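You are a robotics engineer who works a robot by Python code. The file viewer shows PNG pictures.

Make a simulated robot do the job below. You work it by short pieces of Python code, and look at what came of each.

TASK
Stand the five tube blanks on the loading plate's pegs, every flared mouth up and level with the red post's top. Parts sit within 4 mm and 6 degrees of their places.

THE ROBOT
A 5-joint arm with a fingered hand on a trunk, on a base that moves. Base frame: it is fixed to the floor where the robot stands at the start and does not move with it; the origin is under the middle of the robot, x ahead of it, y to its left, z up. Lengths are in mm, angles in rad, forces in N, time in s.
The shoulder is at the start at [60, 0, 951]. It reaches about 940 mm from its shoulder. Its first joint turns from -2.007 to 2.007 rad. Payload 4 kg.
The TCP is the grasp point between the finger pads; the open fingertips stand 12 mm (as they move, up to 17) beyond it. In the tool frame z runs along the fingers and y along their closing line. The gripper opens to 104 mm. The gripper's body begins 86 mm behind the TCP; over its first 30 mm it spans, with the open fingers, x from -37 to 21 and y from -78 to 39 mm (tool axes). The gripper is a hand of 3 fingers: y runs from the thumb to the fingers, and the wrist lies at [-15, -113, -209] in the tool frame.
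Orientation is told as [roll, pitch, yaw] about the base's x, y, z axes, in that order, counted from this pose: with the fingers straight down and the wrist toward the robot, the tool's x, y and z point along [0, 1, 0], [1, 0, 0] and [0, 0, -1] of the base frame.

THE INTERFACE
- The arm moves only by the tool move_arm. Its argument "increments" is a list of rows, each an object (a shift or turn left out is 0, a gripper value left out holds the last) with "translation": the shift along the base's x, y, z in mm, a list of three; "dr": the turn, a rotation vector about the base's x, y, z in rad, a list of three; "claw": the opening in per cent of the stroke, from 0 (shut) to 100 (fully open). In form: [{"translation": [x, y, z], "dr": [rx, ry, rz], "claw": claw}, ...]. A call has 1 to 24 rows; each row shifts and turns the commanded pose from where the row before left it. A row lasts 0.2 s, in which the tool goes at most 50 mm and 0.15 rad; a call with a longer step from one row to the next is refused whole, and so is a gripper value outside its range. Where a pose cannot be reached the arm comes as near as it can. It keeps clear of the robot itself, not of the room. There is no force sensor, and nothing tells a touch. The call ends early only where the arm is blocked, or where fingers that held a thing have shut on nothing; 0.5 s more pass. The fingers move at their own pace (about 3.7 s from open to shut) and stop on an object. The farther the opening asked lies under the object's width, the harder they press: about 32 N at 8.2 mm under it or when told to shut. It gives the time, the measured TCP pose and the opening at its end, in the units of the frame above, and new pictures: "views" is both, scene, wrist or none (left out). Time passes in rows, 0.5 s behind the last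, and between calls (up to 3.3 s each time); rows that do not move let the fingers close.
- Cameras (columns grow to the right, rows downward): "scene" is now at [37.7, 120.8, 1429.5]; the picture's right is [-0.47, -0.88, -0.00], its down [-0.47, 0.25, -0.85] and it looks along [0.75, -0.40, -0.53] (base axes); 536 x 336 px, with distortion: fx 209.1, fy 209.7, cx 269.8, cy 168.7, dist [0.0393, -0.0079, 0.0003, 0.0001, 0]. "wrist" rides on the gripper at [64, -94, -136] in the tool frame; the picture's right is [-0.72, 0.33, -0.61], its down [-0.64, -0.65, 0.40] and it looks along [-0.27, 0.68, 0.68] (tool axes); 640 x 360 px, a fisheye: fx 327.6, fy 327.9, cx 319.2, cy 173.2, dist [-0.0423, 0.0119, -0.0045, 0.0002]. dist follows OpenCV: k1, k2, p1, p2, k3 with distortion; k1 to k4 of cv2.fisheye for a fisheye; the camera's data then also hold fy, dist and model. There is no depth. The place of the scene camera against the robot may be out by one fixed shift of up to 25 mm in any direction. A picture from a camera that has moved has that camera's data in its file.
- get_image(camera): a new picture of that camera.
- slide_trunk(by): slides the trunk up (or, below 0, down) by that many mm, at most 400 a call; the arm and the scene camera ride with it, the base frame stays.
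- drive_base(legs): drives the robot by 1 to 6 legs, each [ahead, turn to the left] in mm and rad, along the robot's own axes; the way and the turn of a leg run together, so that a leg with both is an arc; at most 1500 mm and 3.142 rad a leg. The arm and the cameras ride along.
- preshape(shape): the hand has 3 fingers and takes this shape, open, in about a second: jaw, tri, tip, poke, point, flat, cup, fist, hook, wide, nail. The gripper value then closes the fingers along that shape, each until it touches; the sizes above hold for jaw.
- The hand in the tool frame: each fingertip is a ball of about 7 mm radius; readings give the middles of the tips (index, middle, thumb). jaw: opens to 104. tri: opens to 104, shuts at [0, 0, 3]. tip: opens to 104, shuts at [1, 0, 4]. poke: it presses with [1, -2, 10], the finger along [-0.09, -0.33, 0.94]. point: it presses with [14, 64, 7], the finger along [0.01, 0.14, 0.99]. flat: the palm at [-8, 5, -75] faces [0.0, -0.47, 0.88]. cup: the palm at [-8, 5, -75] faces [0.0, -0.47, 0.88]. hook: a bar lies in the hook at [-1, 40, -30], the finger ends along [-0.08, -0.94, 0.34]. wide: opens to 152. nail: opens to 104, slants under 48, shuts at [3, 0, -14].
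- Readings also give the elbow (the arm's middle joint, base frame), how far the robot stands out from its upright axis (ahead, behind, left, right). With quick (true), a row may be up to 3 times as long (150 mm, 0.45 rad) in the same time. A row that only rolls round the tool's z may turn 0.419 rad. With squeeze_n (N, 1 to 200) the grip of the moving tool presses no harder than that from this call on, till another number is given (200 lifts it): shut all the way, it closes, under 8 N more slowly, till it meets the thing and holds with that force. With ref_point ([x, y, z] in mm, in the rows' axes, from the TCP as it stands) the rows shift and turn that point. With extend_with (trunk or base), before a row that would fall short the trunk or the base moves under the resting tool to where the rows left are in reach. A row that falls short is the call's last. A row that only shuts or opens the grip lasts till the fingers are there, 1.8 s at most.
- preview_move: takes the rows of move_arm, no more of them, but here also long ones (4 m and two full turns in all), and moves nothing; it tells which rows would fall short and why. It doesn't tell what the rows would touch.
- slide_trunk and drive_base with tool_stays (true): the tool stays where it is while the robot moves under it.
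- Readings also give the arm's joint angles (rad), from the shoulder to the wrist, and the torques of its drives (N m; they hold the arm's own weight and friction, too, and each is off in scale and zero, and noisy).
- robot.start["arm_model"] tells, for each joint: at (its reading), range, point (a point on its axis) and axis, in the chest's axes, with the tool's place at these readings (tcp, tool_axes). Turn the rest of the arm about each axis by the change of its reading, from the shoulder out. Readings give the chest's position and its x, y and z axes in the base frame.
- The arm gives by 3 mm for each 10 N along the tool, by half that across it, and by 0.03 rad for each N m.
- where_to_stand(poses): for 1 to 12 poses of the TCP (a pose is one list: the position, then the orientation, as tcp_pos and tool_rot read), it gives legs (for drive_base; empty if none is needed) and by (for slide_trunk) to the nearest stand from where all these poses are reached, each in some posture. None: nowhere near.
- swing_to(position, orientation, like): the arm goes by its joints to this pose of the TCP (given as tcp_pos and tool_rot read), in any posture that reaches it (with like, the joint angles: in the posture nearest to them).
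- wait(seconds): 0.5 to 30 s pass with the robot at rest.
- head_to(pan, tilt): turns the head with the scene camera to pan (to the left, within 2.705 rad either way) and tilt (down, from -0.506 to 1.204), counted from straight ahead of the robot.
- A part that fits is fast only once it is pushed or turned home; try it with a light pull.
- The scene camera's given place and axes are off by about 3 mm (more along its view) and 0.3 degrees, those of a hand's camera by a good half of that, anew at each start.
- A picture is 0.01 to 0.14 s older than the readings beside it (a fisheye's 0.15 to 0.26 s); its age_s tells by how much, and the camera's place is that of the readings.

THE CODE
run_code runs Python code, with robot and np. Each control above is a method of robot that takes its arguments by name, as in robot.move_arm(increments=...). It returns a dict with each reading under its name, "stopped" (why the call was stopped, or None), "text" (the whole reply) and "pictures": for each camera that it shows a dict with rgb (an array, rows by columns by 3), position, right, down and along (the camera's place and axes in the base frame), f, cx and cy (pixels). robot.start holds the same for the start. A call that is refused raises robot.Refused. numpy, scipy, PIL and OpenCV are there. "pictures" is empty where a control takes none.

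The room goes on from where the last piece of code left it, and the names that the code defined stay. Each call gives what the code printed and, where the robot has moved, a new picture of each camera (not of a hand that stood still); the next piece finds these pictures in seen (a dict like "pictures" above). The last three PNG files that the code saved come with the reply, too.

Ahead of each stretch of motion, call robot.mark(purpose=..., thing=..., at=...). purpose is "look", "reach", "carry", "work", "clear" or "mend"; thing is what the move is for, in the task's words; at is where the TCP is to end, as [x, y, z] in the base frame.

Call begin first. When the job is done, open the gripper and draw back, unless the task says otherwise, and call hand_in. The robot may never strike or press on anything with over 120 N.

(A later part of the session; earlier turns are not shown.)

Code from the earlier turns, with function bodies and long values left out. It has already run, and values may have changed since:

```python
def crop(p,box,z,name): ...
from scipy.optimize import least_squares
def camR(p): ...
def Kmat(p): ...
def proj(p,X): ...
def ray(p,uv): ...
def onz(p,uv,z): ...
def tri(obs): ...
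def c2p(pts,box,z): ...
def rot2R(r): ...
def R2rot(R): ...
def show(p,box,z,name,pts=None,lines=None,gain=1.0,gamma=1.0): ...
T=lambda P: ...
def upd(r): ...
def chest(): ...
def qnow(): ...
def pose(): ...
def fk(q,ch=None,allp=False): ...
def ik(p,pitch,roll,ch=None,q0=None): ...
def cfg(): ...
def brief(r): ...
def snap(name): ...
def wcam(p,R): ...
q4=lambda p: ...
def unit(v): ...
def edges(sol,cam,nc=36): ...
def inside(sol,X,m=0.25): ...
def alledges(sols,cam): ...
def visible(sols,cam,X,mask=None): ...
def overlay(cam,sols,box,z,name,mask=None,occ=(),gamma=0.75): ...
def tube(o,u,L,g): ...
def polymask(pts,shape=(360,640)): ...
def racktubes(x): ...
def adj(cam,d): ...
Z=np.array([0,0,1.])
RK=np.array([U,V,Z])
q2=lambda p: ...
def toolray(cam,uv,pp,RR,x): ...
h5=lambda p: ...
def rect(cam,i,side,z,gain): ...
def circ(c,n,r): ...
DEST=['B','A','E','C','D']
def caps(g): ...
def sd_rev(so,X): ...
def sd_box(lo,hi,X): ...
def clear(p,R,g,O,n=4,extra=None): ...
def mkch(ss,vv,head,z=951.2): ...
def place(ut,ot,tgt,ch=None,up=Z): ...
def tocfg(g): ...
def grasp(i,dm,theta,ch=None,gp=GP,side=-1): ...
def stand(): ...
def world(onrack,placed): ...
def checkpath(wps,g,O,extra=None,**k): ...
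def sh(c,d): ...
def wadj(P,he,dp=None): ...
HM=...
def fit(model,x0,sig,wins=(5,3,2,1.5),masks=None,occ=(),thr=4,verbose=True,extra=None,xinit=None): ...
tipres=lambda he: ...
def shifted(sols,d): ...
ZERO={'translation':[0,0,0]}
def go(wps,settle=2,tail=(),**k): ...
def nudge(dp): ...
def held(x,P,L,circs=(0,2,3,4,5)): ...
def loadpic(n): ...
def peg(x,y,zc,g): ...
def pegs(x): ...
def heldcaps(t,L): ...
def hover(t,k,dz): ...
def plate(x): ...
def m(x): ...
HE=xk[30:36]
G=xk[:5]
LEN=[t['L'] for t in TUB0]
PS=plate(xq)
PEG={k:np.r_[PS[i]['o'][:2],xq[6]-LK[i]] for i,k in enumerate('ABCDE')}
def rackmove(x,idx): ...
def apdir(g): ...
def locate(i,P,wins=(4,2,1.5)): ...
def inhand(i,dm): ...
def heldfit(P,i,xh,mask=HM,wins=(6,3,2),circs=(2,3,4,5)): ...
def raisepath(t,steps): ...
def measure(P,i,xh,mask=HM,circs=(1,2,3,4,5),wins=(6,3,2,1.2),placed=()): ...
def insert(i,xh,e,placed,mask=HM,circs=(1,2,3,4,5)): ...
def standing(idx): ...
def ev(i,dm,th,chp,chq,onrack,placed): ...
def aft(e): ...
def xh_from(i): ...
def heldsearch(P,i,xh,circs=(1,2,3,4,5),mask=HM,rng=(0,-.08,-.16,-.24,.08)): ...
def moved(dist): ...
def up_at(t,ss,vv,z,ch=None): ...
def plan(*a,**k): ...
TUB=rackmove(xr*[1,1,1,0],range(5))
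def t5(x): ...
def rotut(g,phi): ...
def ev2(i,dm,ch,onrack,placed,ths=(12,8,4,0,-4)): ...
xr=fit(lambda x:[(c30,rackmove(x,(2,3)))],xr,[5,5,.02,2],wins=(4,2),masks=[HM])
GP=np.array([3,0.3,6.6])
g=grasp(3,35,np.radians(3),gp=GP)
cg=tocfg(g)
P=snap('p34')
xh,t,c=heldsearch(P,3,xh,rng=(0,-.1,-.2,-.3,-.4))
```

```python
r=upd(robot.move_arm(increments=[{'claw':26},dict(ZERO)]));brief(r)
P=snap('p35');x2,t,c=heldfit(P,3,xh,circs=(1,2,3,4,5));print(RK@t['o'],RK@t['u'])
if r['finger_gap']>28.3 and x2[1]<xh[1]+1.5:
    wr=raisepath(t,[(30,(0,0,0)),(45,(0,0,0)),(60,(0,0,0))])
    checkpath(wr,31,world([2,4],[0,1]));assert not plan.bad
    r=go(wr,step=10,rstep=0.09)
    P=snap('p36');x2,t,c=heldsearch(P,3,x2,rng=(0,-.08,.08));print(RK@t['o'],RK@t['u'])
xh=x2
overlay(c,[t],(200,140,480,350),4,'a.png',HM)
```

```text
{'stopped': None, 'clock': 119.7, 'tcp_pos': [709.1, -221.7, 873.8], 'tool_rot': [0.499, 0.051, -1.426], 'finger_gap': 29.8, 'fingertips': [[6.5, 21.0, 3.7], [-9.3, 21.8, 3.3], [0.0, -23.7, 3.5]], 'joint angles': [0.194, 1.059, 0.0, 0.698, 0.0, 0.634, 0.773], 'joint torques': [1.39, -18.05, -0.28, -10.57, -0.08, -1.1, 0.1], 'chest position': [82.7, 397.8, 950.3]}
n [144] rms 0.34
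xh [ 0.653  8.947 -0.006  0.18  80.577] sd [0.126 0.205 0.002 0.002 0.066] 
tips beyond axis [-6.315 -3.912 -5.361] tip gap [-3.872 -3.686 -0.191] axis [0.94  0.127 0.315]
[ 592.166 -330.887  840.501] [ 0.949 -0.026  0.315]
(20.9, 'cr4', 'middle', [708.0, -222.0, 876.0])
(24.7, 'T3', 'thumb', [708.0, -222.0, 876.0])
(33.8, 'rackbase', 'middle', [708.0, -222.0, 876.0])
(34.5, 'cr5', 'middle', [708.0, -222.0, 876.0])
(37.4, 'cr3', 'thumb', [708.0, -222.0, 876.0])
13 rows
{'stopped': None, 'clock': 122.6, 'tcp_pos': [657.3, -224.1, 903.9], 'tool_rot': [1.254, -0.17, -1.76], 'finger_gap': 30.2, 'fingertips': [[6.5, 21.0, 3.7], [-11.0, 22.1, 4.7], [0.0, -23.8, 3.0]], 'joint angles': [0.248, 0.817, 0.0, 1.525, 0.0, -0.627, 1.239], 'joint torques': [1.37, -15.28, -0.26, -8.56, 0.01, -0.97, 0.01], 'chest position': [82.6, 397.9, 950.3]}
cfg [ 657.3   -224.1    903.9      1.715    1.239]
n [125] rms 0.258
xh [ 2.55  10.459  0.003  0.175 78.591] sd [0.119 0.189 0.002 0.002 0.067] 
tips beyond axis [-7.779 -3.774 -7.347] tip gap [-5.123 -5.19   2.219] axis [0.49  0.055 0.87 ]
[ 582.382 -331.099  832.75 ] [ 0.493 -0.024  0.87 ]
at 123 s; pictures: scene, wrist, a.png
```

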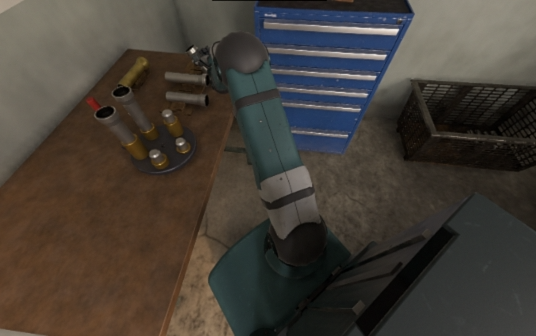

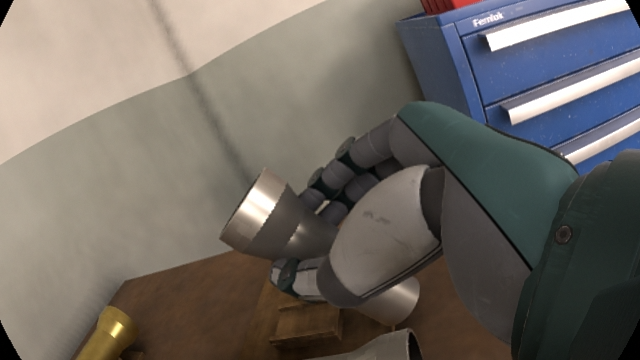

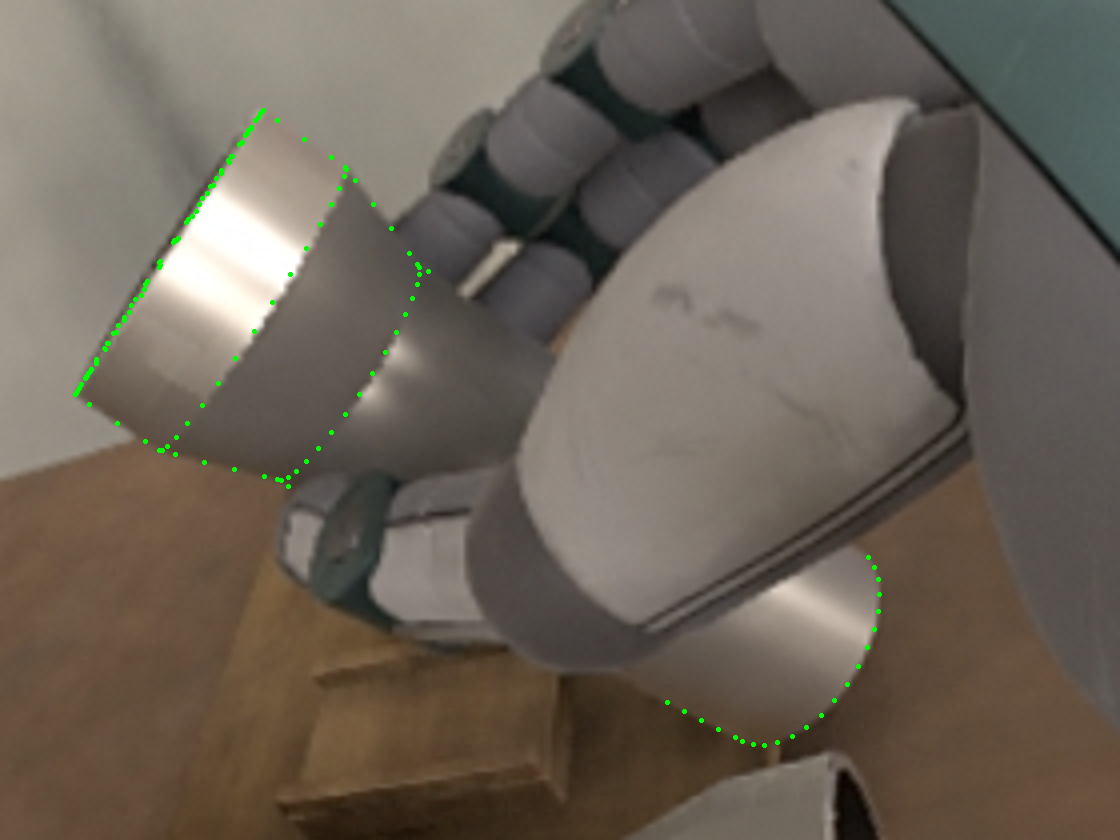

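```python
def znorm(x,P): 
    tp=np.array(P['tips']);mid=((tp[0,1]*2+tp[1,1])/3+tp[2,1])/2;return x[1]-1.5*x[0],x[1]-1.5*(x[0]-mid)
wr=raisepath(t,[(75,(4,0,2)),(90,(12,0,6))])
checkpath(wr,31,world([2,4],[0,1]));assert not plan.bad
r=go(wr,step=10,rstep=0.09)
P=snap('p37');xh,t,c=heldsearch(P,3,xh,rng=(0,-.08,.08));print(RK@t['o'],RK@t['u'],znorm(xh,P))
overlay(c,[t],(200,140,480,350),4,'a.png',HM)
O=world([2,4],[0,1]);cs,cv,cz=RK@PEG['C']
wps=[up_at(t,590,-325,875),up_at(t,605,-265,895),up_at(t,610,-150,905),up_at(t,606,-50,936),up_at(t,cs+1,cv-8,cz+33+15),up_at(t,cs+1,cv,cz+33+12)]
checkpath(wps,31,O);print();checkpath(wps,31,{k:O[k] for k in('C','T3','T5','T1@','cr4')},heldcaps(t,LEN[3]))
```

```text
(0.9, 'table', 'wrist', [628.0, -227.0, 907.0])
(21.5, 'T3', 'thumb', [628.0, -227.0, 907.0])
(38.6, 'T5', 'wrist', [628.0, -227.0, 907.0])
(54.6, 'cr4', 'middle', [655.0, -224.0, 905.0])
(59.0, 'cr3', 'thumb', [655.0, -224.0, 905.0])
9 rows
{'stopped': None, 'clock': 124.6, 'tcp_pos': [628.4, -225.2, 912.8], 'tool_rot': [1.758, -0.01, -1.829], 'finger_gap': 29.7, 'fingertips': [[6.5, 21.0, 3.7], [-10.8, 22.0, 4.3], [-1.1, -23.8, 3.4]], 'joint angles': [0.274, 0.953, 0.0, 1.545, 0.0, -1.079, 1.676], 'joint torques': [4.0, -4.31, -0.29, -2.86, -0.08, -1.8, 0.05], 'chest position': [81.7, 398.8, 951.3]}
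cfg [ 628.4   -225.2    912.8      1.419    1.676]
n [136] rms 0.228
xh [ 0.59   8.857 -0.024  0.205 78.425] sd [0.122 0.184 0.002 0.002 0.061] 
tips beyond axis [-6.356 -2.298 -5.126] tip gap [-3.64  -3.878 -0.165] axis [0.023 0.029 0.999]
[ 589.686 -329.16   836.083] [0.027 0.025 0.999] (np.float64(7.971990208322898), np.float64(6.121990208322897))
(11.6, 'table', 'wrist', [628.0, -225.0, 921.0])
(34.1, 'T3', 'thumb', [628.0, -225.0, 921.0])
(41.1, 'T5', 'wrist', [628.0, -225.0, 921.0])
(48.1, 'T1@', 'thumb', [588.0, 102.0, 1013.0])
(69.8, 'C', 'middle', [588.0, 102.0, 1013.0])

(2.0, 'C', 'held', [588.0, 102.0, 1013.0])
(15.4, 'T3', 'held', [631.0, -172.0, 970.0])
(17.8, 'cr4', 'held', [628.0, -225.0, 921.0])
(34.2, 'T5', 'held', [620.0, -63.0, 980.0])
(37.0, 'T1@', 'held', [588.0, 102.0, 1013.0])
at 125 s; pictures: scene, wrist, a.png
```

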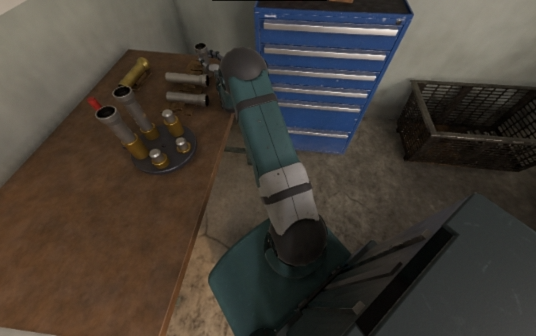

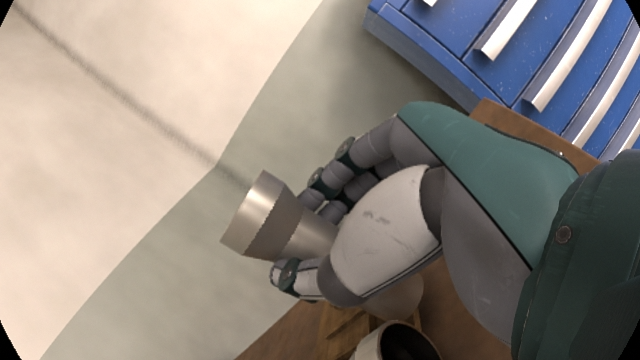

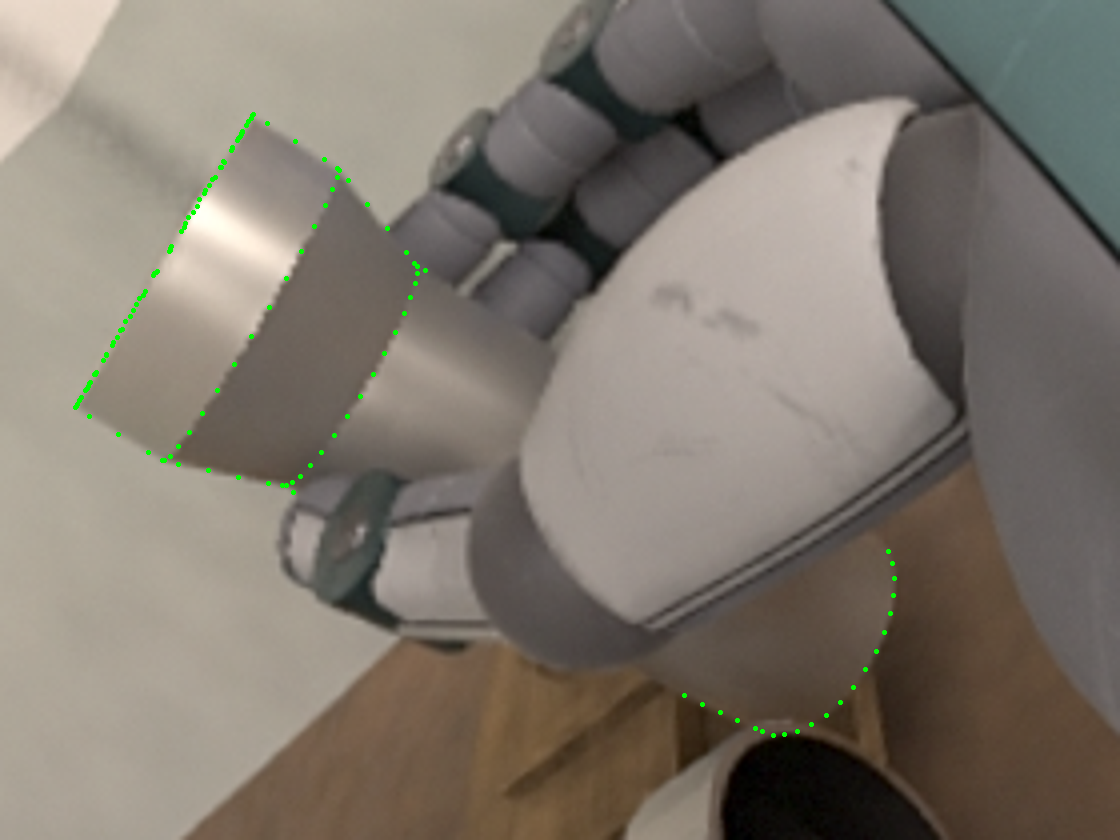

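```python
_caps=caps
def caps(g):
    C,N=_caps(g);C=C.copy();C[np.array(N)=='wrist',3]+=7;return C,N
def checkpath(wps,g,O,extra=None,**k):
    _,path=plan(wps,step=8,rstep=0.04,ease=False,**k);best={}
    for p,R,q in path:
        for d,o,n in clear(p,R,g,O,6,extra):
            if o not in best or d<best[o][0]: best[o]=(d,o,n,p.round().tolist())
    print(sorted(best.values())[:5]);return {k:v[0] for k,v in best.items()}
wps=[up_at(t,591,-326,878),up_at(t,603,-270,898),up_at(t,612,-170,903)]
b=checkpath(wps,31,O,start=wr[-1]);assert not plan.bad and b['T3']>10 and b['T5']>10
r=go(wps,step=16,start=wr[-1])
P=snap('p38');xh,t,c=heldsearch(P,3,xh,rng=(0,));print(RK@t['o'],RK@t['u'],znorm(xh,P))
overlay(c,[t],(200,140,480,350),4,'a.png',HM)
```

```text
[(0.5, 'table', 'wrist', [628.0, -227.0, 914.0]), (28.8, 'T3', 'thumb', [628.0, -227.0, 914.0]), (33.3, 'T5', 'wrist', [628.0, -227.0, 914.0]), (66.0, 'rackbase', 'wrist', [628.0, -227.0, 914.0]), (71.4, 'cr4', 'middle', [628.0, -227.0, 914.0])]
17 rows
{'stopped': None, 'clock': 128.0, 'tcp_pos': [624.4, -69.9, 979.4], 'tool_rot': [1.77, 0.024, -1.681], 'finger_gap': 29.6, 'fingertips': [[5.6, 22.0, 3.7], [-12.0, 21.2, 4.0], [0.3, -24.4, 3.1]], 'joint angles': [0.129, 0.571, 0.0, 2.053, 0.0, -1.196, 1.712], 'joint torques': [1.09, -12.32, -0.26, -7.9, -0.05, -1.49, 0.09], 'chest position': [81.9, 396.6, 952.0]}
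cfg [624.4   -69.9   979.4     1.428   1.712]
n [101] rms 0.235
xh [ 0.665  8.158  0.023  0.217 78.27 ] sd [0.174 0.284 0.003 0.004 0.134] 
tips beyond axis [-5.545 -1.519 -5.007] tip gap [-3.192 -4.265  0.405] axis [ 0.009 -0.048  0.999]
[ 612.481 -168.232  902.821] [ 0.002 -0.049  0.999] (np.float64(7.160417809931015), np.float64(5.160417809931017))
at 128 s; pictures: scene, wrist, a.png
```

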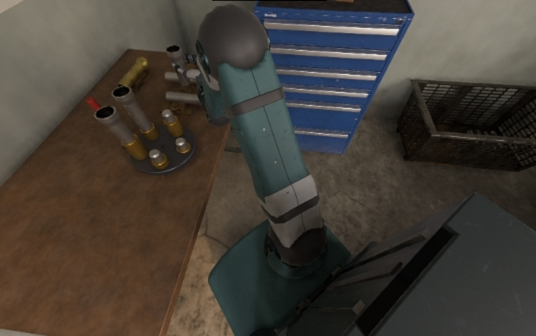

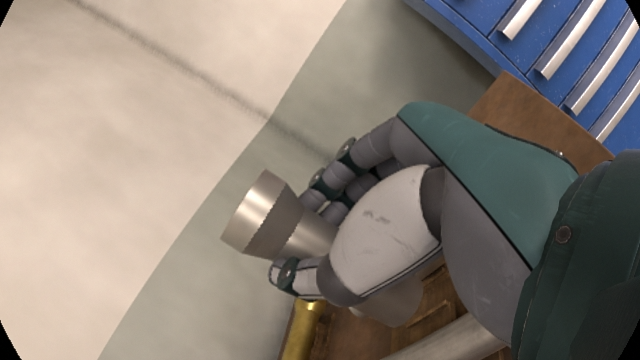

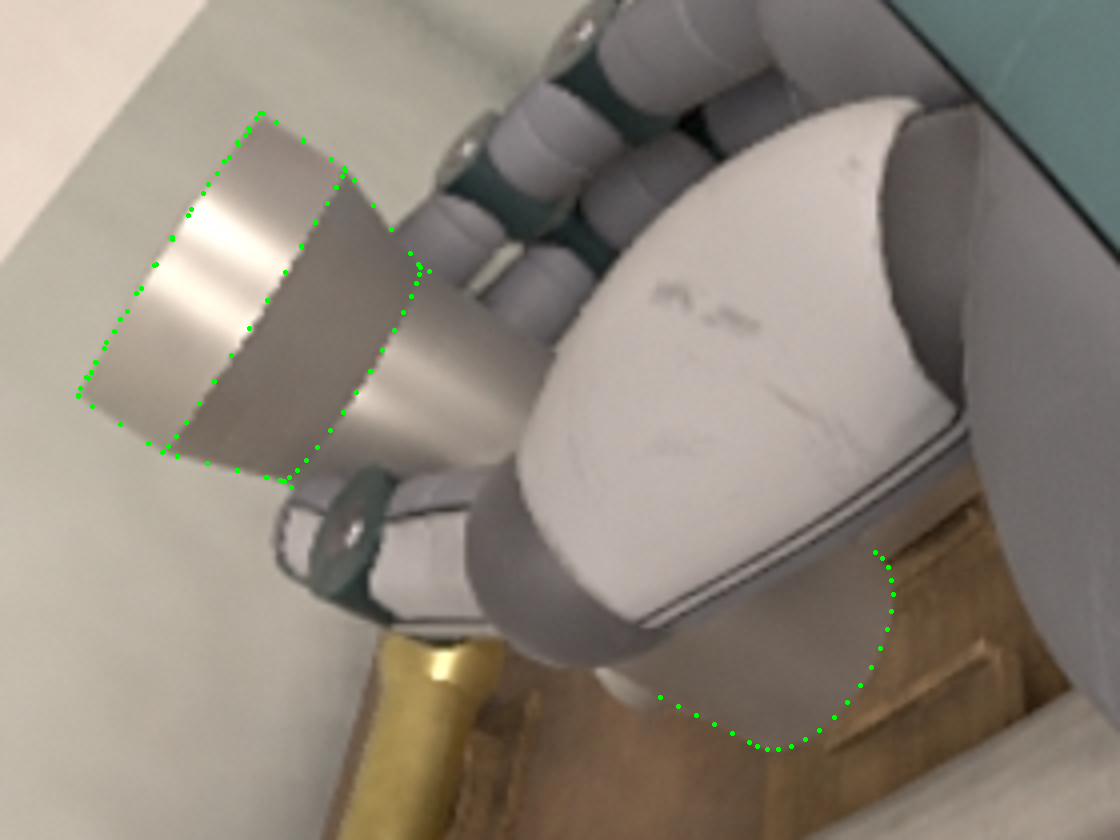

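```python
wps=[up_at(t,610,-70,934),up_at(t,cs+2,cv-10,cz+33+16),up_at(t,cs+2,cv+0.5,cz+33+12)]
b=checkpath(wps,31,O,heldcaps(t,LEN[3]));assert not plan.bad and b['T1@']>10
hh=hover(t,'C',0);print(hh['q'],clear(hh['p'],hh['R'],54,O))
r=go(wps,step=16,settle=3)
P=snap('p39');xh,t,d,c=measure(P,3,xh,placed=[0,1]);print(znorm(xh,P))
overlay(c,[t]+shifted(PS+standing([0,1]),d),(140,140,520,360),4,'a.png',HM)
```

```text
[(2.0, 'C', 'held', [589.0, 102.0, 1013.0]), (35.8, 'T1@', 'held', [589.0, 102.0, 1013.0]), (36.6, 'T5', 'held', [623.0, -63.0, 983.0]), (57.0, 'B', 'held', [589.0, 102.0, 1013.0]), (60.2, 'cr2', 'held', [623.0, -63.0, 983.0])]
[-0.06   0.443  2.468 -1.524  1.683] [(33.4, 'C', 'middle'), (39.4, 'E', 'wrist'), (53.3, 'T1@', 'thumb'), (54.3, 'table', 'wrist')]
16 rows
{'stopped': None, 'clock': 131.3, 'tcp_pos': [589.4, 101.9, 1014.8], 'tool_rot': [1.787, -0.026, -1.495], 'finger_gap': 29.8, 'fingertips': [[6.5, 22.6, 4.0], [-10.9, 22.7, 4.3], [-1.1, -23.0, 2.6]], 'joint angles': [-0.063, 0.281, 0.0, 2.48, 0.0, -1.379, 1.681], 'joint torques': [1.27, -8.96, -0.38, -6.59, -0.1, -1.48, 0.11], 'chest position': [81.9, 396.7, 952.0]}
cfg [ 589.4    101.9   1014.8      1.382    1.681]
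n [134] rms 0.336
xh [ 0.035  8.061 -0.018  0.195 80.592] sd [0.143 0.237 0.002 0.002 0.081] 
tips beyond axis [-5.23  -1.605 -5.15 ] tip gap [-2.016 -2.612 -1.496] axis [-0.027  0.041  0.999]
n [69] rms 0.197
peg shift [0.396 0.988 1.17 ] [0.526 0.278 0.423] tube end - seat [ 3.492 -3.439 43.769] axis [-0.027  0.041  0.999]
(np.float64(8.00899190726851), np.float64(7.7339919072685115))
at 131 s; pictures: scene, wrist, a.png
```

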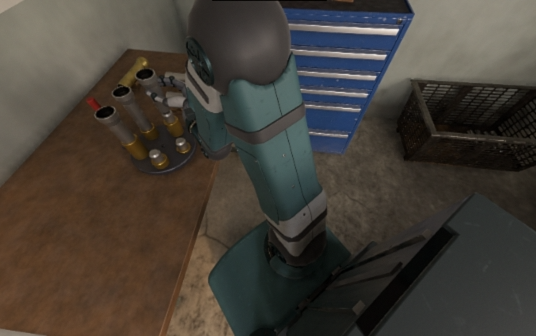

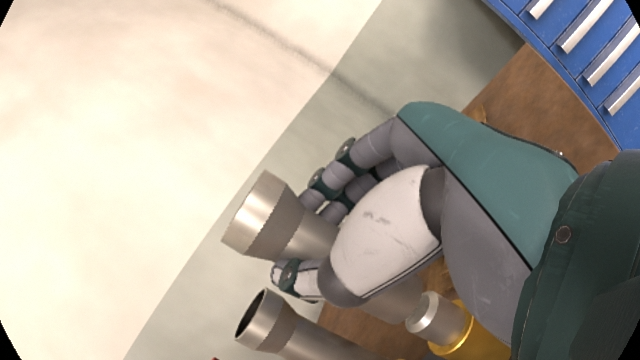

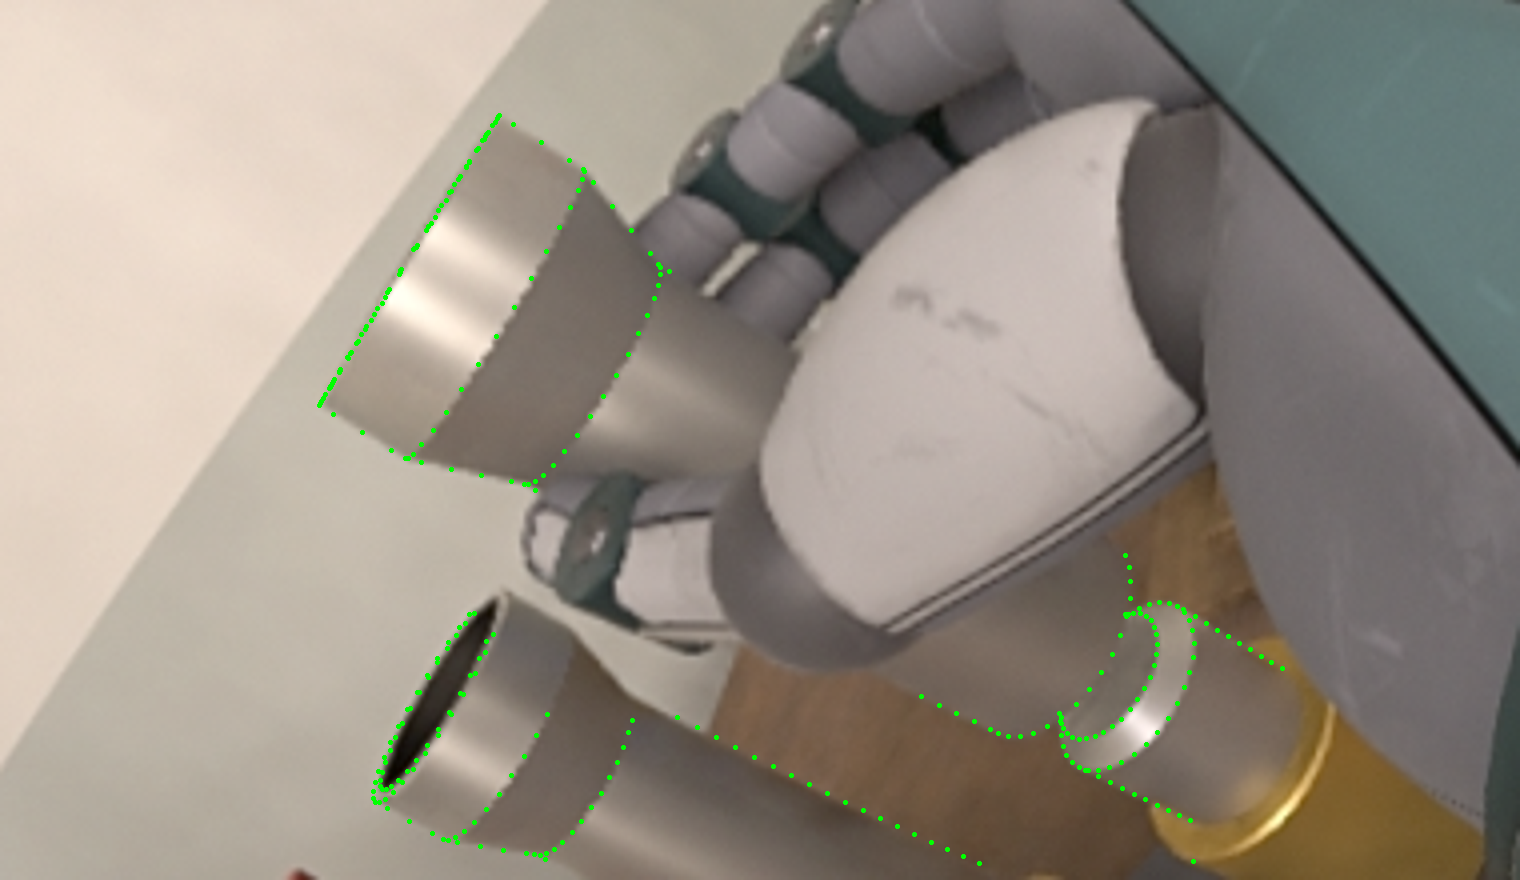

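```python
xa=0.75*xh+0.25*np.array([0.63,8.5,0.0,0.21,78.4]);ta=held(xa,P,LEN[3])
r=go([tocfg(place(ta['ut'],ta['ot'],PEG['C']+d+[0,0,36]))],step=6,settle=3)
P=snap('p40');xh,t,d,c=measure(P,3,xh,placed=[0,1],wins=(4,2,1.2));print(znorm(xh,P))
overlay(c,[t]+shifted(PS,d),(330,250,490,360),8,'b.png',HM,gamma=0.7)
show(c,(330,250,490,360),8,'a.png',gamma=0.7)
```

```text
5 rows
{'stopped': None, 'clock': 132.4, 'tcp_pos': [588.2, 102.5, 1004.9], 'tool_rot': [1.77, 0.016, -1.49], 'finger_gap': 29.8, 'fingertips': [[6.5, 22.6, 4.0], [-10.9, 22.7, 4.3], [-1.1, -23.0, 2.6]], 'joint angles': [-0.061, 0.276, 0.0, 2.489, 0.0, -1.344, 1.703], 'joint torques': [1.4, -8.6, -0.34, -6.87, -0.07, -1.47, 0.1], 'chest position': [81.9, 396.7, 952.0]}
cfg [ 588.2    102.5   1004.9      1.421    1.703]
n [118] rms 0.255
xh [ 0.732  8.052 -0.015  0.196 78.087] sd [0.12  0.192 0.002 0.002 0.076] 
tips beyond axis [-5.229 -1.581 -5.138] tip gap [-2.571 -3.274 -0.823] axis [-0.005 -0.002  1.   ]
n [43] rms 0.211
peg shift [1.037 1.137 1.781] [0.621 0.304 0.53 ] tube end - seat [-0.034 -0.214 35.518] axis [-0.005 -0.002  1.   ]
(np.float64(6.95418347336226), np.float64(6.6791834733622615))
at 132 s; pictures: scene, wrist, b.png, a.png
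```

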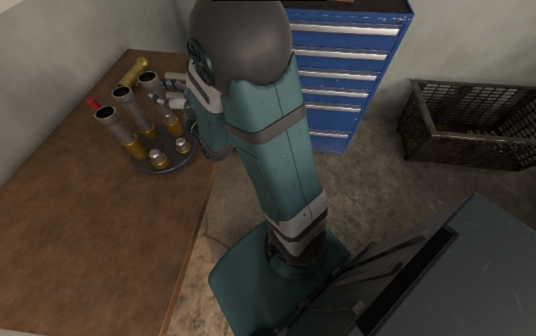

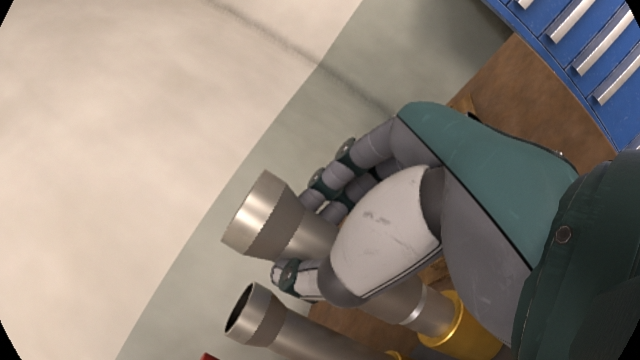

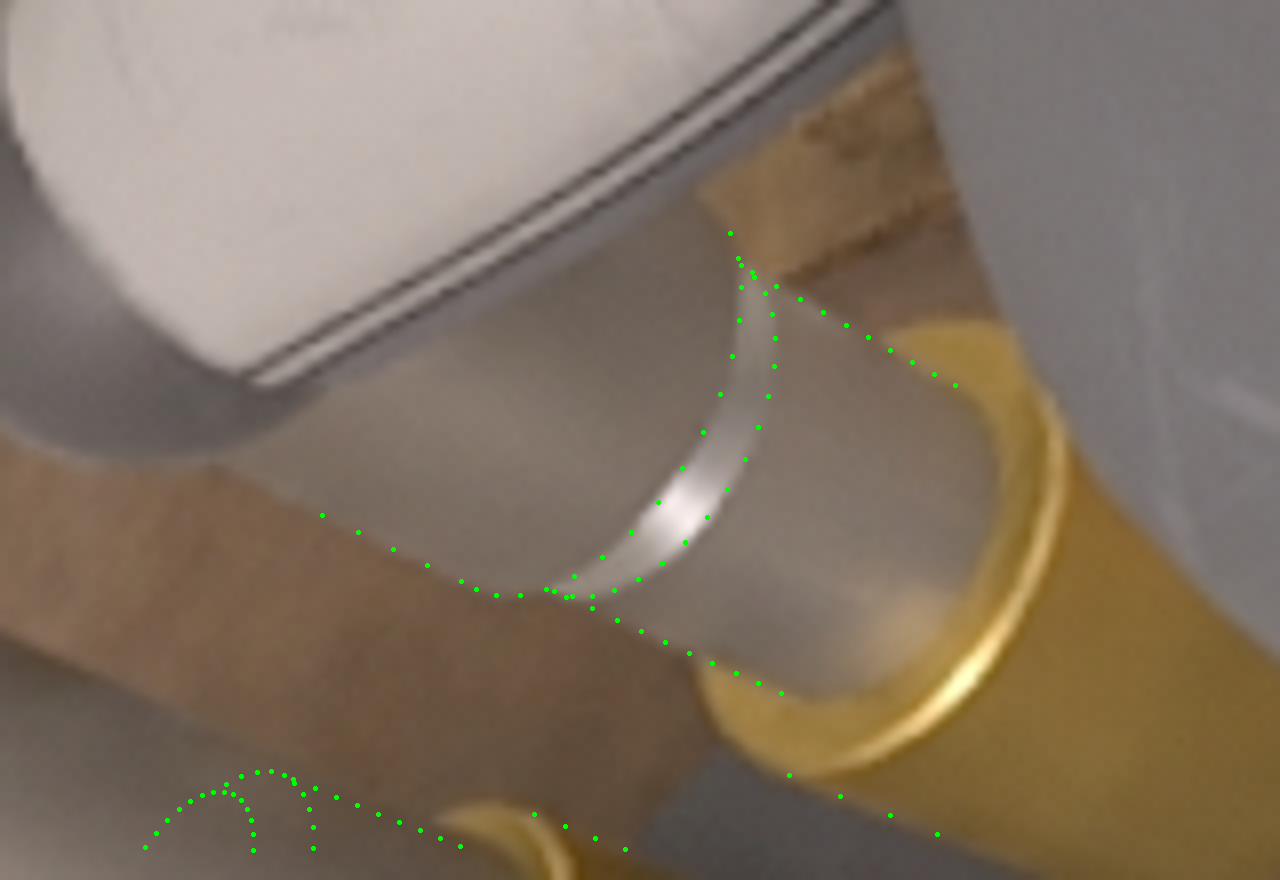

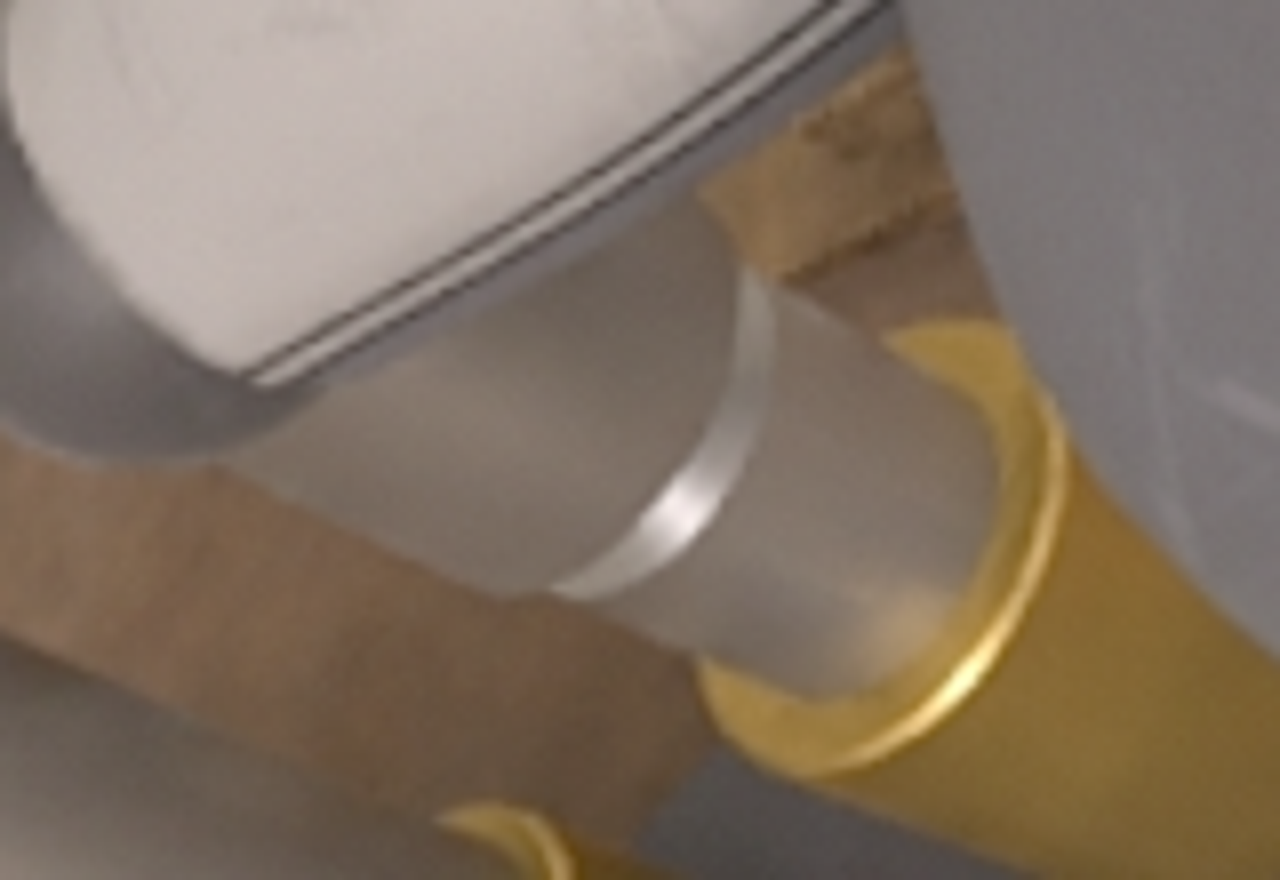

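```python
xh,t,c=insert(3,xh,t['o']-PEG['C']-d,[0,1])
overlay(c,[t]+shifted(PS,d),(140,140,520,360),4,'a.png',HM)
```

```text
5 rows
{'stopped': None, 'clock': 133.9, 'tcp_pos': [587.4, 103.9, 993.2], 'tool_rot': [1.77, 0.014, -1.49], 'finger_gap': 29.9, 'fingertips': [[5.9, 20.8, 3.6], [-10.9, 22.7, 4.3], [-1.9, -24.1, 1.9]], 'joint angles': [-0.063, 0.318, 0.0, 2.489, 0.0, -1.386, 1.702], 'joint torques': [1.17, -9.25, -0.43, -6.38, -0.05, -1.42, 0.12], 'chest position': [81.9, 396.6, 952.0]}
cfg [587.4   103.9   993.2     1.421   1.702]
n [122] rms 0.363
xh [ 1.43   8.331 -0.031  0.169 77.134] sd [0.161 0.272 0.002 0.002 0.082] 
tips beyond axis [-5.647 -2.161 -6.025] tip gap [-4.816 -4.112  1.176] axis [-0.033  0.014  0.999]
7 rows
{'stopped': None, 'clock': 135.8, 'tcp_pos': [587.3, 102.7, 971.2], 'tool_rot': [1.77, 0.014, -1.49], 'finger_gap': 29.1, 'fingertips': [[5.9, 20.8, 3.6], [-10.9, 22.7, 4.3], [-1.1, -23.3, 2.4]], 'joint angles': [-0.063, 0.4, 0.0, 2.482, 0.0, -1.461, 1.702], 'joint torques': [1.57, -10.16, -0.38, -5.4, -0.03, -1.46, 0.16], 'chest position': [81.9, 396.6, 952.0]}
cfg [587.3   102.7   971.2     1.421   1.702]
n [120] rms 0.456
xh [-1.437  4.604 -0.019  0.173 78.96 ] sd [0.124 0.225 0.002 0.002 0.073] 
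tips beyond axis [-1.996  1.559 -1.985] tip gap [-2.706 -1.148 -3.156] axis [-0.028  0.002  1.   ]
end - seat [-1.623  2.692  2.107]
at 136 s; pictures: scene, wrist, a.png
```

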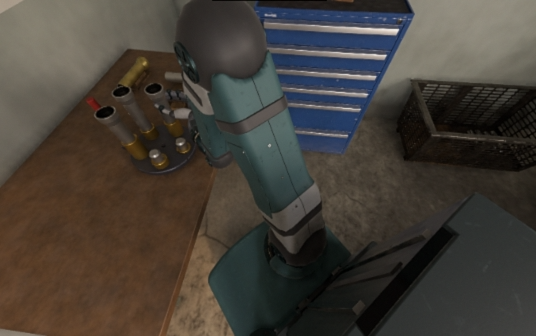

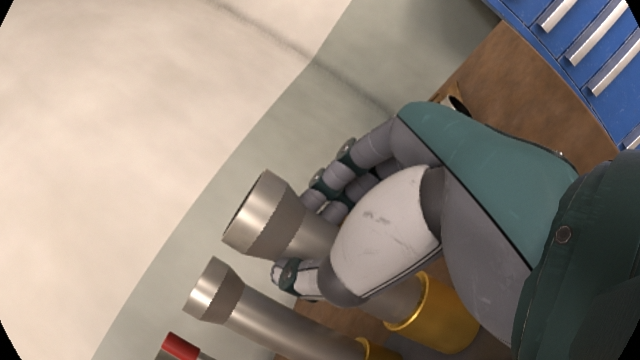

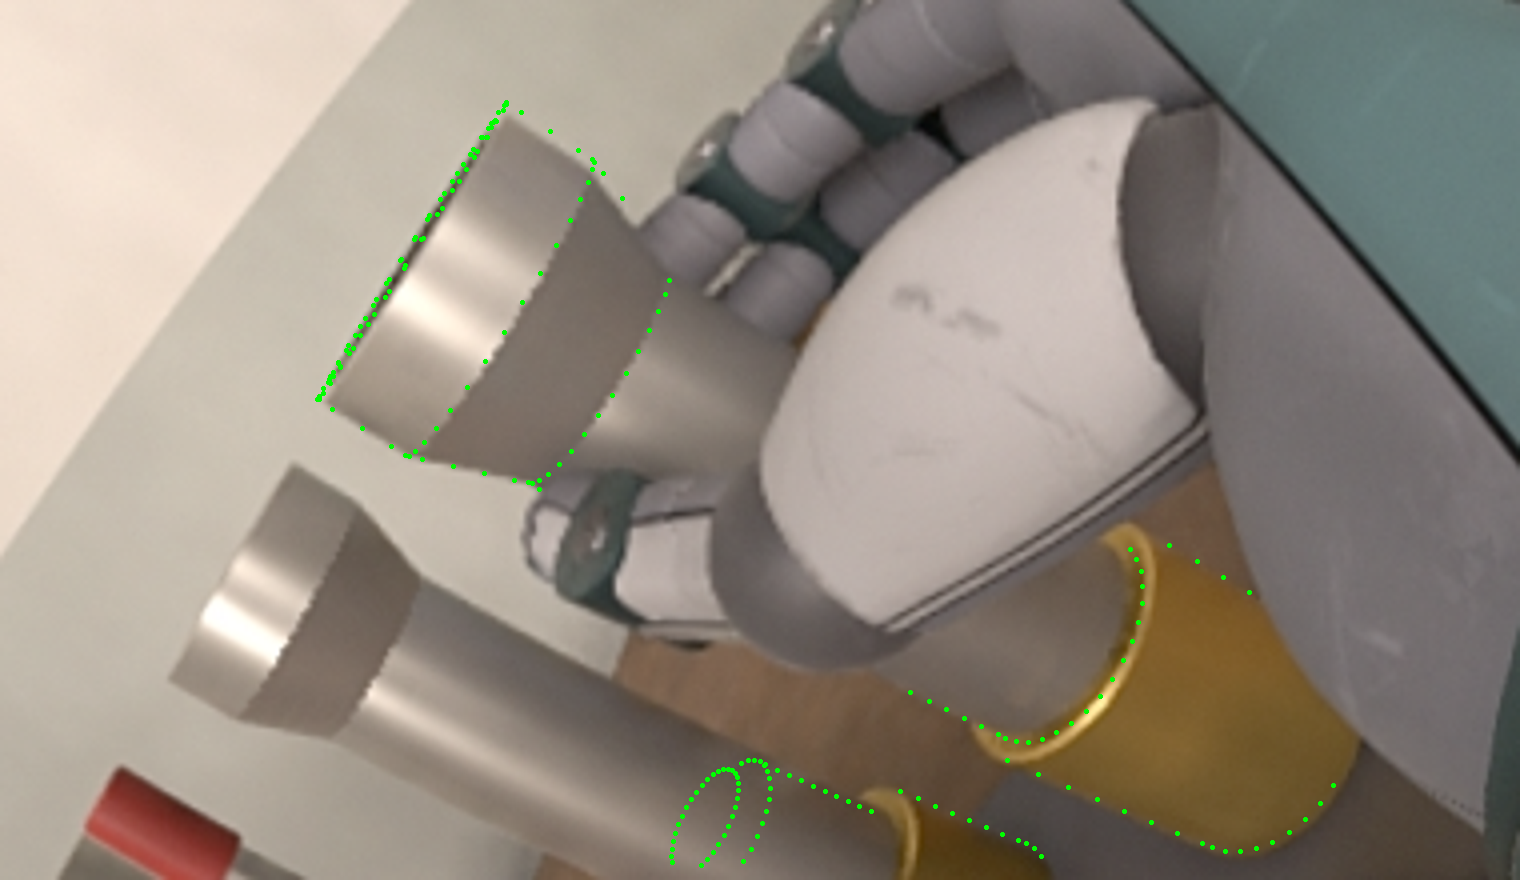

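```python
def armclear(q,O,ch=None):
    J=fk(q,ch,allp=True)[2];X=np.vstack([np.linspace(J[3],J[2],25),np.linspace(J[2],J[1],10)]);rad=np.r_[np.linspace(48,62,25),np.full(10,62)]
    return [(round(float((f(X)-rad).min()),1),k,'arm') for k,f in O.items()]
def checkpath(wps,g,O,extra=None,n=5,**k):
    _,path=plan(wps,step=8,rstep=0.04,ease=False,**k);best={}
    for p,R,q in path:
        for d,o,nm in clear(p,R,g,O,8,extra)+armclear(q,O,k.get('ch')):
            if o not in best or d<best[o][0]: best[o]=(d,o,nm,p.round().tolist())
    print(sorted(best.values())[:n]);return {k:v[0] for k,v in best.items()}
c0=cfg();w_a=[sh(c0,[0,0,45]),np.r_[c0[0]+5,c0[1]-10,1075,1.75,c0[4]-0.2]]
b=checkpath(w_a,55,world([2,4],[0,1,3]));assert not plan.bad and min(b.values())>0.5
robot.mark(purpose='clear',thing='116 mm tube blank',at=w_a[-1][:3].round(1).tolist())
r=upd(robot.move_arm(increments=[{'claw':53}]))
r=go(w_a,step=20)
P=snap('p41');c=wadj(P,HE)
overlay(c,standing([0,1,3]),(140,140,500,360),4,'a.png',HM)
```

```text
[(2.0, 'T4@', 'middle', [587.0, 103.0, 1010.0]), (41.7, 'C', 'middle', [587.0, 103.0, 979.0]), (48.3, 'T1@', 'thumb', [587.0, 103.0, 995.0]), (50.5, 'E', 'wrist', [587.0, 103.0, 979.0]), (70.3, 'table', 'arm', [587.0, 103.0, 979.0])]
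9 rows
{'stopped': None, 'clock': 138.8, 'tcp_pos': [592.8, 94.4, 1075.5], 'tool_rot': [1.386, 0.052, -1.517], 'finger_gap': 55.0, 'fingertips': [[5.6, 35.5, 4.8], [-10.2, 35.5, 4.4], [0.8, -35.4, 2.8]], 'joint angles': [-0.047, -0.122, 0.0, 2.356, 0.0, -0.483, 1.501], 'joint torques': [1.76, -5.22, -0.22, -8.6, -0.07, -1.11, 0.02], 'chest position': [81.7, 396.7, 952.0]}
cfg [ 592.8     94.4   1075.5      1.751    1.501]
at 139 s; pictures: scene, wrist, a.png
```

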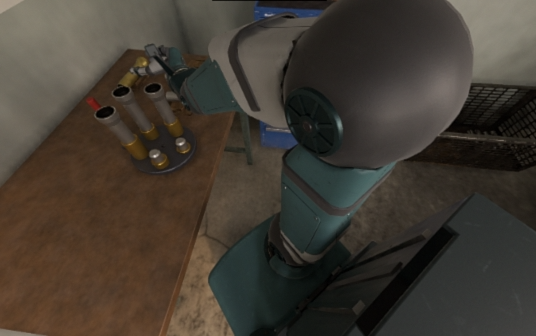

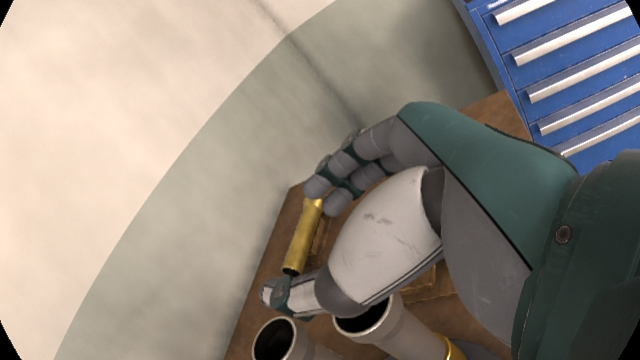

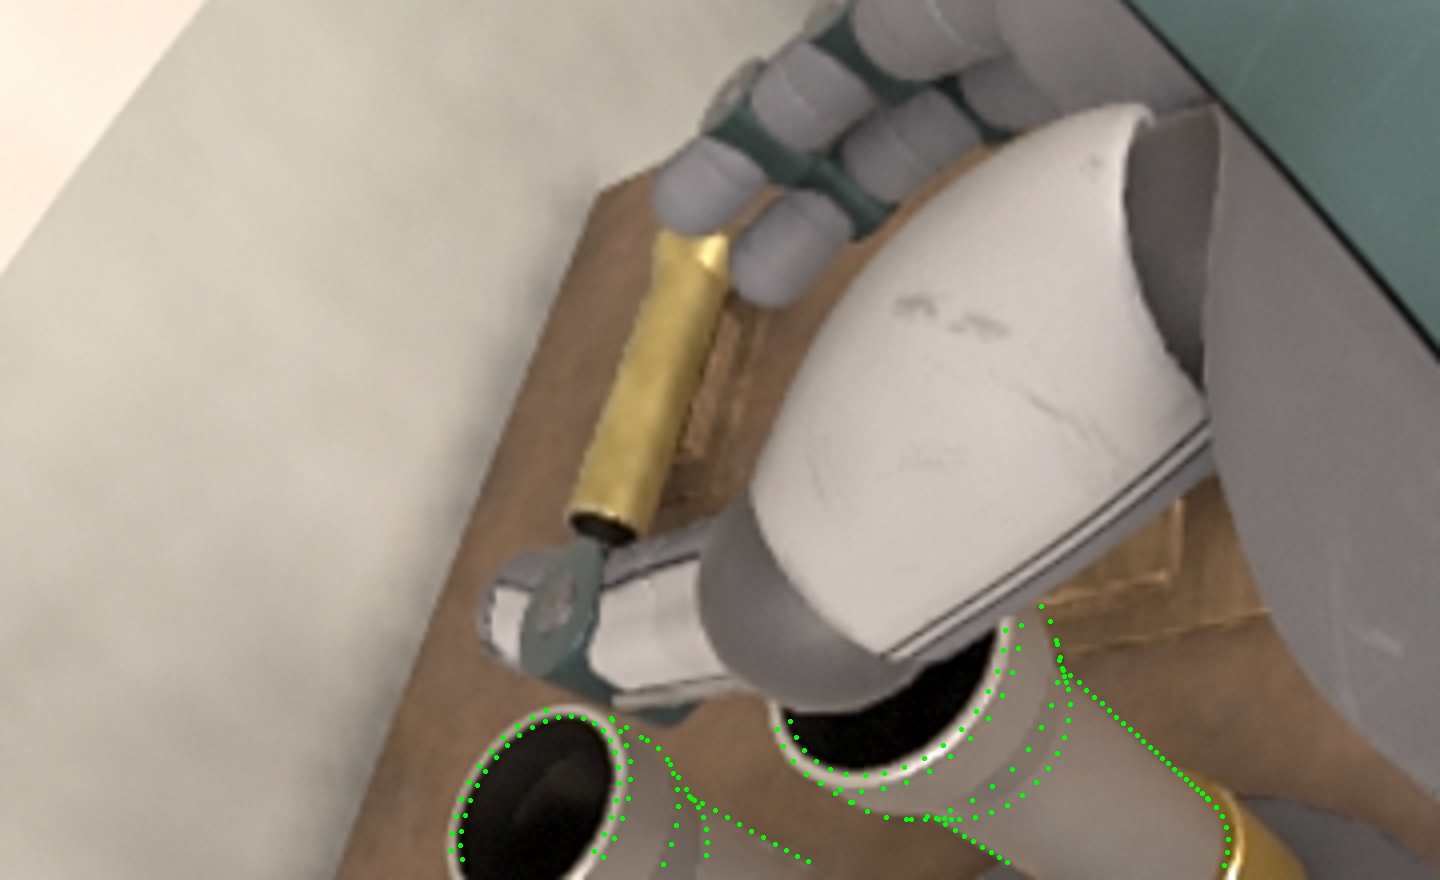

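```python
def solvecfg(ut,ot,o,up,q,ch=None):
    def f(q):
        p,R=fk(q,ch);return np.r_[p+R@ot-o,(R@ut-up)*300]
    r=least_squares(f,q,bounds=([-3,-1,.214,-3,-3.1],[3,3,3,3,3.1]));q=r.x
    return np.r_[fk(q,ch)[0],q[1:4].sum(),q[4]],q,np.linalg.norm(r.fun)
def pole(tb,ut,ot,q,edge,zf,es,ch=None):
    "raise about a cradle edge (station 'edge' mm from the plain end) till the rim meets the floor zf, then about the rim"
    u=tb['u'];hd=unit([u[0],u[1],0]);e0=np.arcsin(u[2]);dn=lambda e:np.sin(e)*hd-np.cos(e)*Z;upv=lambda e:np.cos(e)*hd+np.sin(e)*Z
    E_=tb['o']+edge*u+G[0]*dn(e0);e1=np.arcsin(np.clip((E_[2]-zf)/max(edge,1e-3),0,1)) if edge>0 else e0;out=[]
    for e,dq in es:
        e=np.radians(e);Q=E_-edge*upv(min(e,e1))+np.array(dq)@RK
        c_,q,err=solvecfg(ut,ot,Q-G[0]*dn(e),upv(e),q,ch);out.append(c_)
        if err>.3: print('unreachable',np.degrees(e),err)
    return out,q
GP=np.array([3,0.,7.6]);TUB[2]=rackmove(xr*[1,1,1,0],[2])[0]
ES=[(8,(0,0,0)),(15,(0,0,0)),(30,(0,0,0)),(45,(0,0,0)),(60,(0,0,0)),(75,(0,0,0)),(88,(0,0,10))]
for back in(0,40,80):
    ch=moved(-back);print('=== back',back)
    for i,edge,zf,on,pl in((2,62,817,[4],[0,1,3]),(4,0,824,[],[0,1,3,2])):
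        for th in(16,12,8,4):
            g=grasp(i,49,np.radians(th),ch,gp=GP)
            if g['err']<.1 and g['q'][2]>.6: break
        O=world(on,pl);print('T%d'%(i+1),th,'phi %.0f'%np.degrees(np.arcsin(-g['ut'][2])),g['q'],clear(g['p'],g['R'],36,O,2))
        wr,q=pole(TUB[i],g['ut'],g['ot'],g['q'],edge,zf,ES,ch);print('  end q',q)
        checkpath(wr,31,{k:v for k,v in O.items() if '@' in k or k in('T5','post')},start=tocfg(g),ch=ch,n=2)
        print('  place',[place(g['ut'],g['ot'],PEG[DEST[i]]+[0,0,z],ch)['q'][1:3] for z in(0,50,180)])
```

```text
=== back 0
T3 16 phi 18 [0.2   0.93  0.889 0.864 0.731] [(5.6, 'cr3', 'index'), (10.3, 'rackbase', 'middle')]
unreachable 8.0 13.707708609549577
unreachable 14.999999999999998 43.989415351348796
unreachable 29.999999999999996 107.84278833711379
unreachable 45.0 162.3131363901511
unreachable 59.99999999999999 206.96481960864395
unreachable 75.0 244.8259955351327
unreachable 88.0 275.2102624411696
  end q [0.065 1.263 0.215 2.302 1.781]
48 x IK trouble [586.253  -4.943 875.538   3.638   1.506] [0.099 1.264 0.215 2.159 1.506]
[(-20.3, 'T5', 'middle', [601.0, -58.0, 863.0]), (38.7, 'T4@', 'arm', [578.0, 21.0, 887.0])]
  place [array([-0.188,  2.64 ]), array([-0.322,  2.571]), array([-0.487,  2.295])]
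T5 16 phi 20 [0.144 0.576 1.549 0.531 0.812] [(5.8, 'rackbase', 'middle'), (9.6, 'table', 'middle')]
unreachable 29.999999999999996 40.878442284374906
unreachable 45.0 90.99751290659223
unreachable 59.99999999999999 133.5109637440373
unreachable 75.0 170.73733765573894
unreachable 88.0 201.45703037662585
  end q [0.013 1.278 0.215 2.482 1.786]
73 x IK trouble [585.977  24.343 891.626   3.699   1.387] [0.063 1.253 0.216 2.23  1.387]
[(1.9, 'T4@', 'thumb', [568.0, 66.0, 904.0]), (10.5, 'T3@', 'arm', [568.0, 66.0, 904.0])]
  place [array([-0.178,  2.603]), array([-0.303,  2.532]), array([-0.457,  2.254])]
=== back 40
T3 12 phi 22 [0.19  1.029 0.732 0.827 0.76 ] [(7.2, 'cr3', 'index'), (11.1, 'rackbase', 'middle')]
unreachable 8.0 21.632296698464565
unreachable 14.999999999999998 52.06858093968574
unreachable 29.999999999999996 118.3664584502694
unreachable 45.0 176.67082896962518
unreachable 59.99999999999999 224.1335066944386
unreachable 75.0 263.72610633333244
unreachable 88.0 294.8453198144522
  end q [0.057 1.254 0.215 2.187 1.838]
34 x IK trouble [572.527  13.726 870.17    3.572   1.639] [0.082 1.266 0.204 2.103 1.639]
[(-26.3, 'T5', 'index', [588.0, -44.0, 858.0]), (37.7, 'T4@', 'thumb', [568.0, 31.0, 879.0])]
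  place [array([-0.09 ,  2.496]), array([-0.203,  2.428]), array([-0.349,  2.16 ])]
T5 16 phi 21 [0.135 0.687 1.362 0.603 0.824] [(5.7, 'rackbase', 'middle'), (9.5, 'table', 'middle')]
unreachable 14.999999999999998 3.463188183893459
unreachable 29.999999999999996 63.8949010925799
unreachable 45.0 116.22260434429548
unreachable 59.99999999999999 160.53763807675008
unreachable 75.0 199.0034386008862
unreachable 88.0 230.38352712757697
  end q [0.011 1.27  0.215 2.403 1.8  ]
68 x IK trouble [566.767  43.637 883.905   3.643   1.429] [0.054 1.255 0.215 2.174 1.429]
[(1.9, 'T4@', 'thumb', [548.0, 82.0, 896.0]), (16.7, 'T3@', 'arm', [548.0, 82.0, 896.0])]
  place [array([-0.068,  2.489]), array([-0.182,  2.424]), array([-0.335,  2.162])]
=== back 80
T3 4 phi 29 [0.182 1.055 0.754 0.597 0.792] [(10.3, 'cr3', 'index'), (12.7, 'rackbase', 'middle')]
unreachable 8.0 18.696531477555954
unreachable 14.999999999999998 48.487372658565555
unreachable 29.999999999999996 116.09615144100655
  end q [-0.017  1.251  0.322  0.365 -1.228]
183 x IK trouble [ 662.071 -149.818  894.656    1.671   -0.27 ] [ 0.119  1.569 -0.01   0.112 -0.27 ]
[(-6.0, 'T4@', 'arm', [775.0, -139.0, 949.0]), (12.6, 'T5', 'arm', [685.0, -150.0, 912.0])]
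  place [array([-0.001,  2.317]), array([-0.089,  2.247]), array([-0.204,  1.974])]
T5 16 phi 21 [0.128 0.812 1.142 0.693 0.834] [(5.6, 'rackbase', 'middle'), (9.4, 'table', 'middle')]
unreachable 14.999999999999998 24.80560379907989
unreachable 29.999999999999996 86.81950938699151
unreachable 45.0 141.1436254388927
unreachable 59.99999999999999 187.09524071036364
unreachable 75.0 226.65077027635658
unreachable 88.0 258.52614260344296
  end q [0.008 1.265 0.215 2.32  1.816]
56 x IK trouble [545.923  66.076 876.467   3.611   1.503] [0.042 1.259 0.215 2.137 1.503]
[(11.2, 'T4@', 'thumb', [536.0, 87.0, 882.0]), (23.2, 'T3@', 'arm', [530.0, 96.0, 888.0])]
  place [array([0.034, 2.371]), array([-0.07,  2.31]), array([-0.218,  2.06 ])]
at 139 s; pictures: none, as the robot has not moved
```

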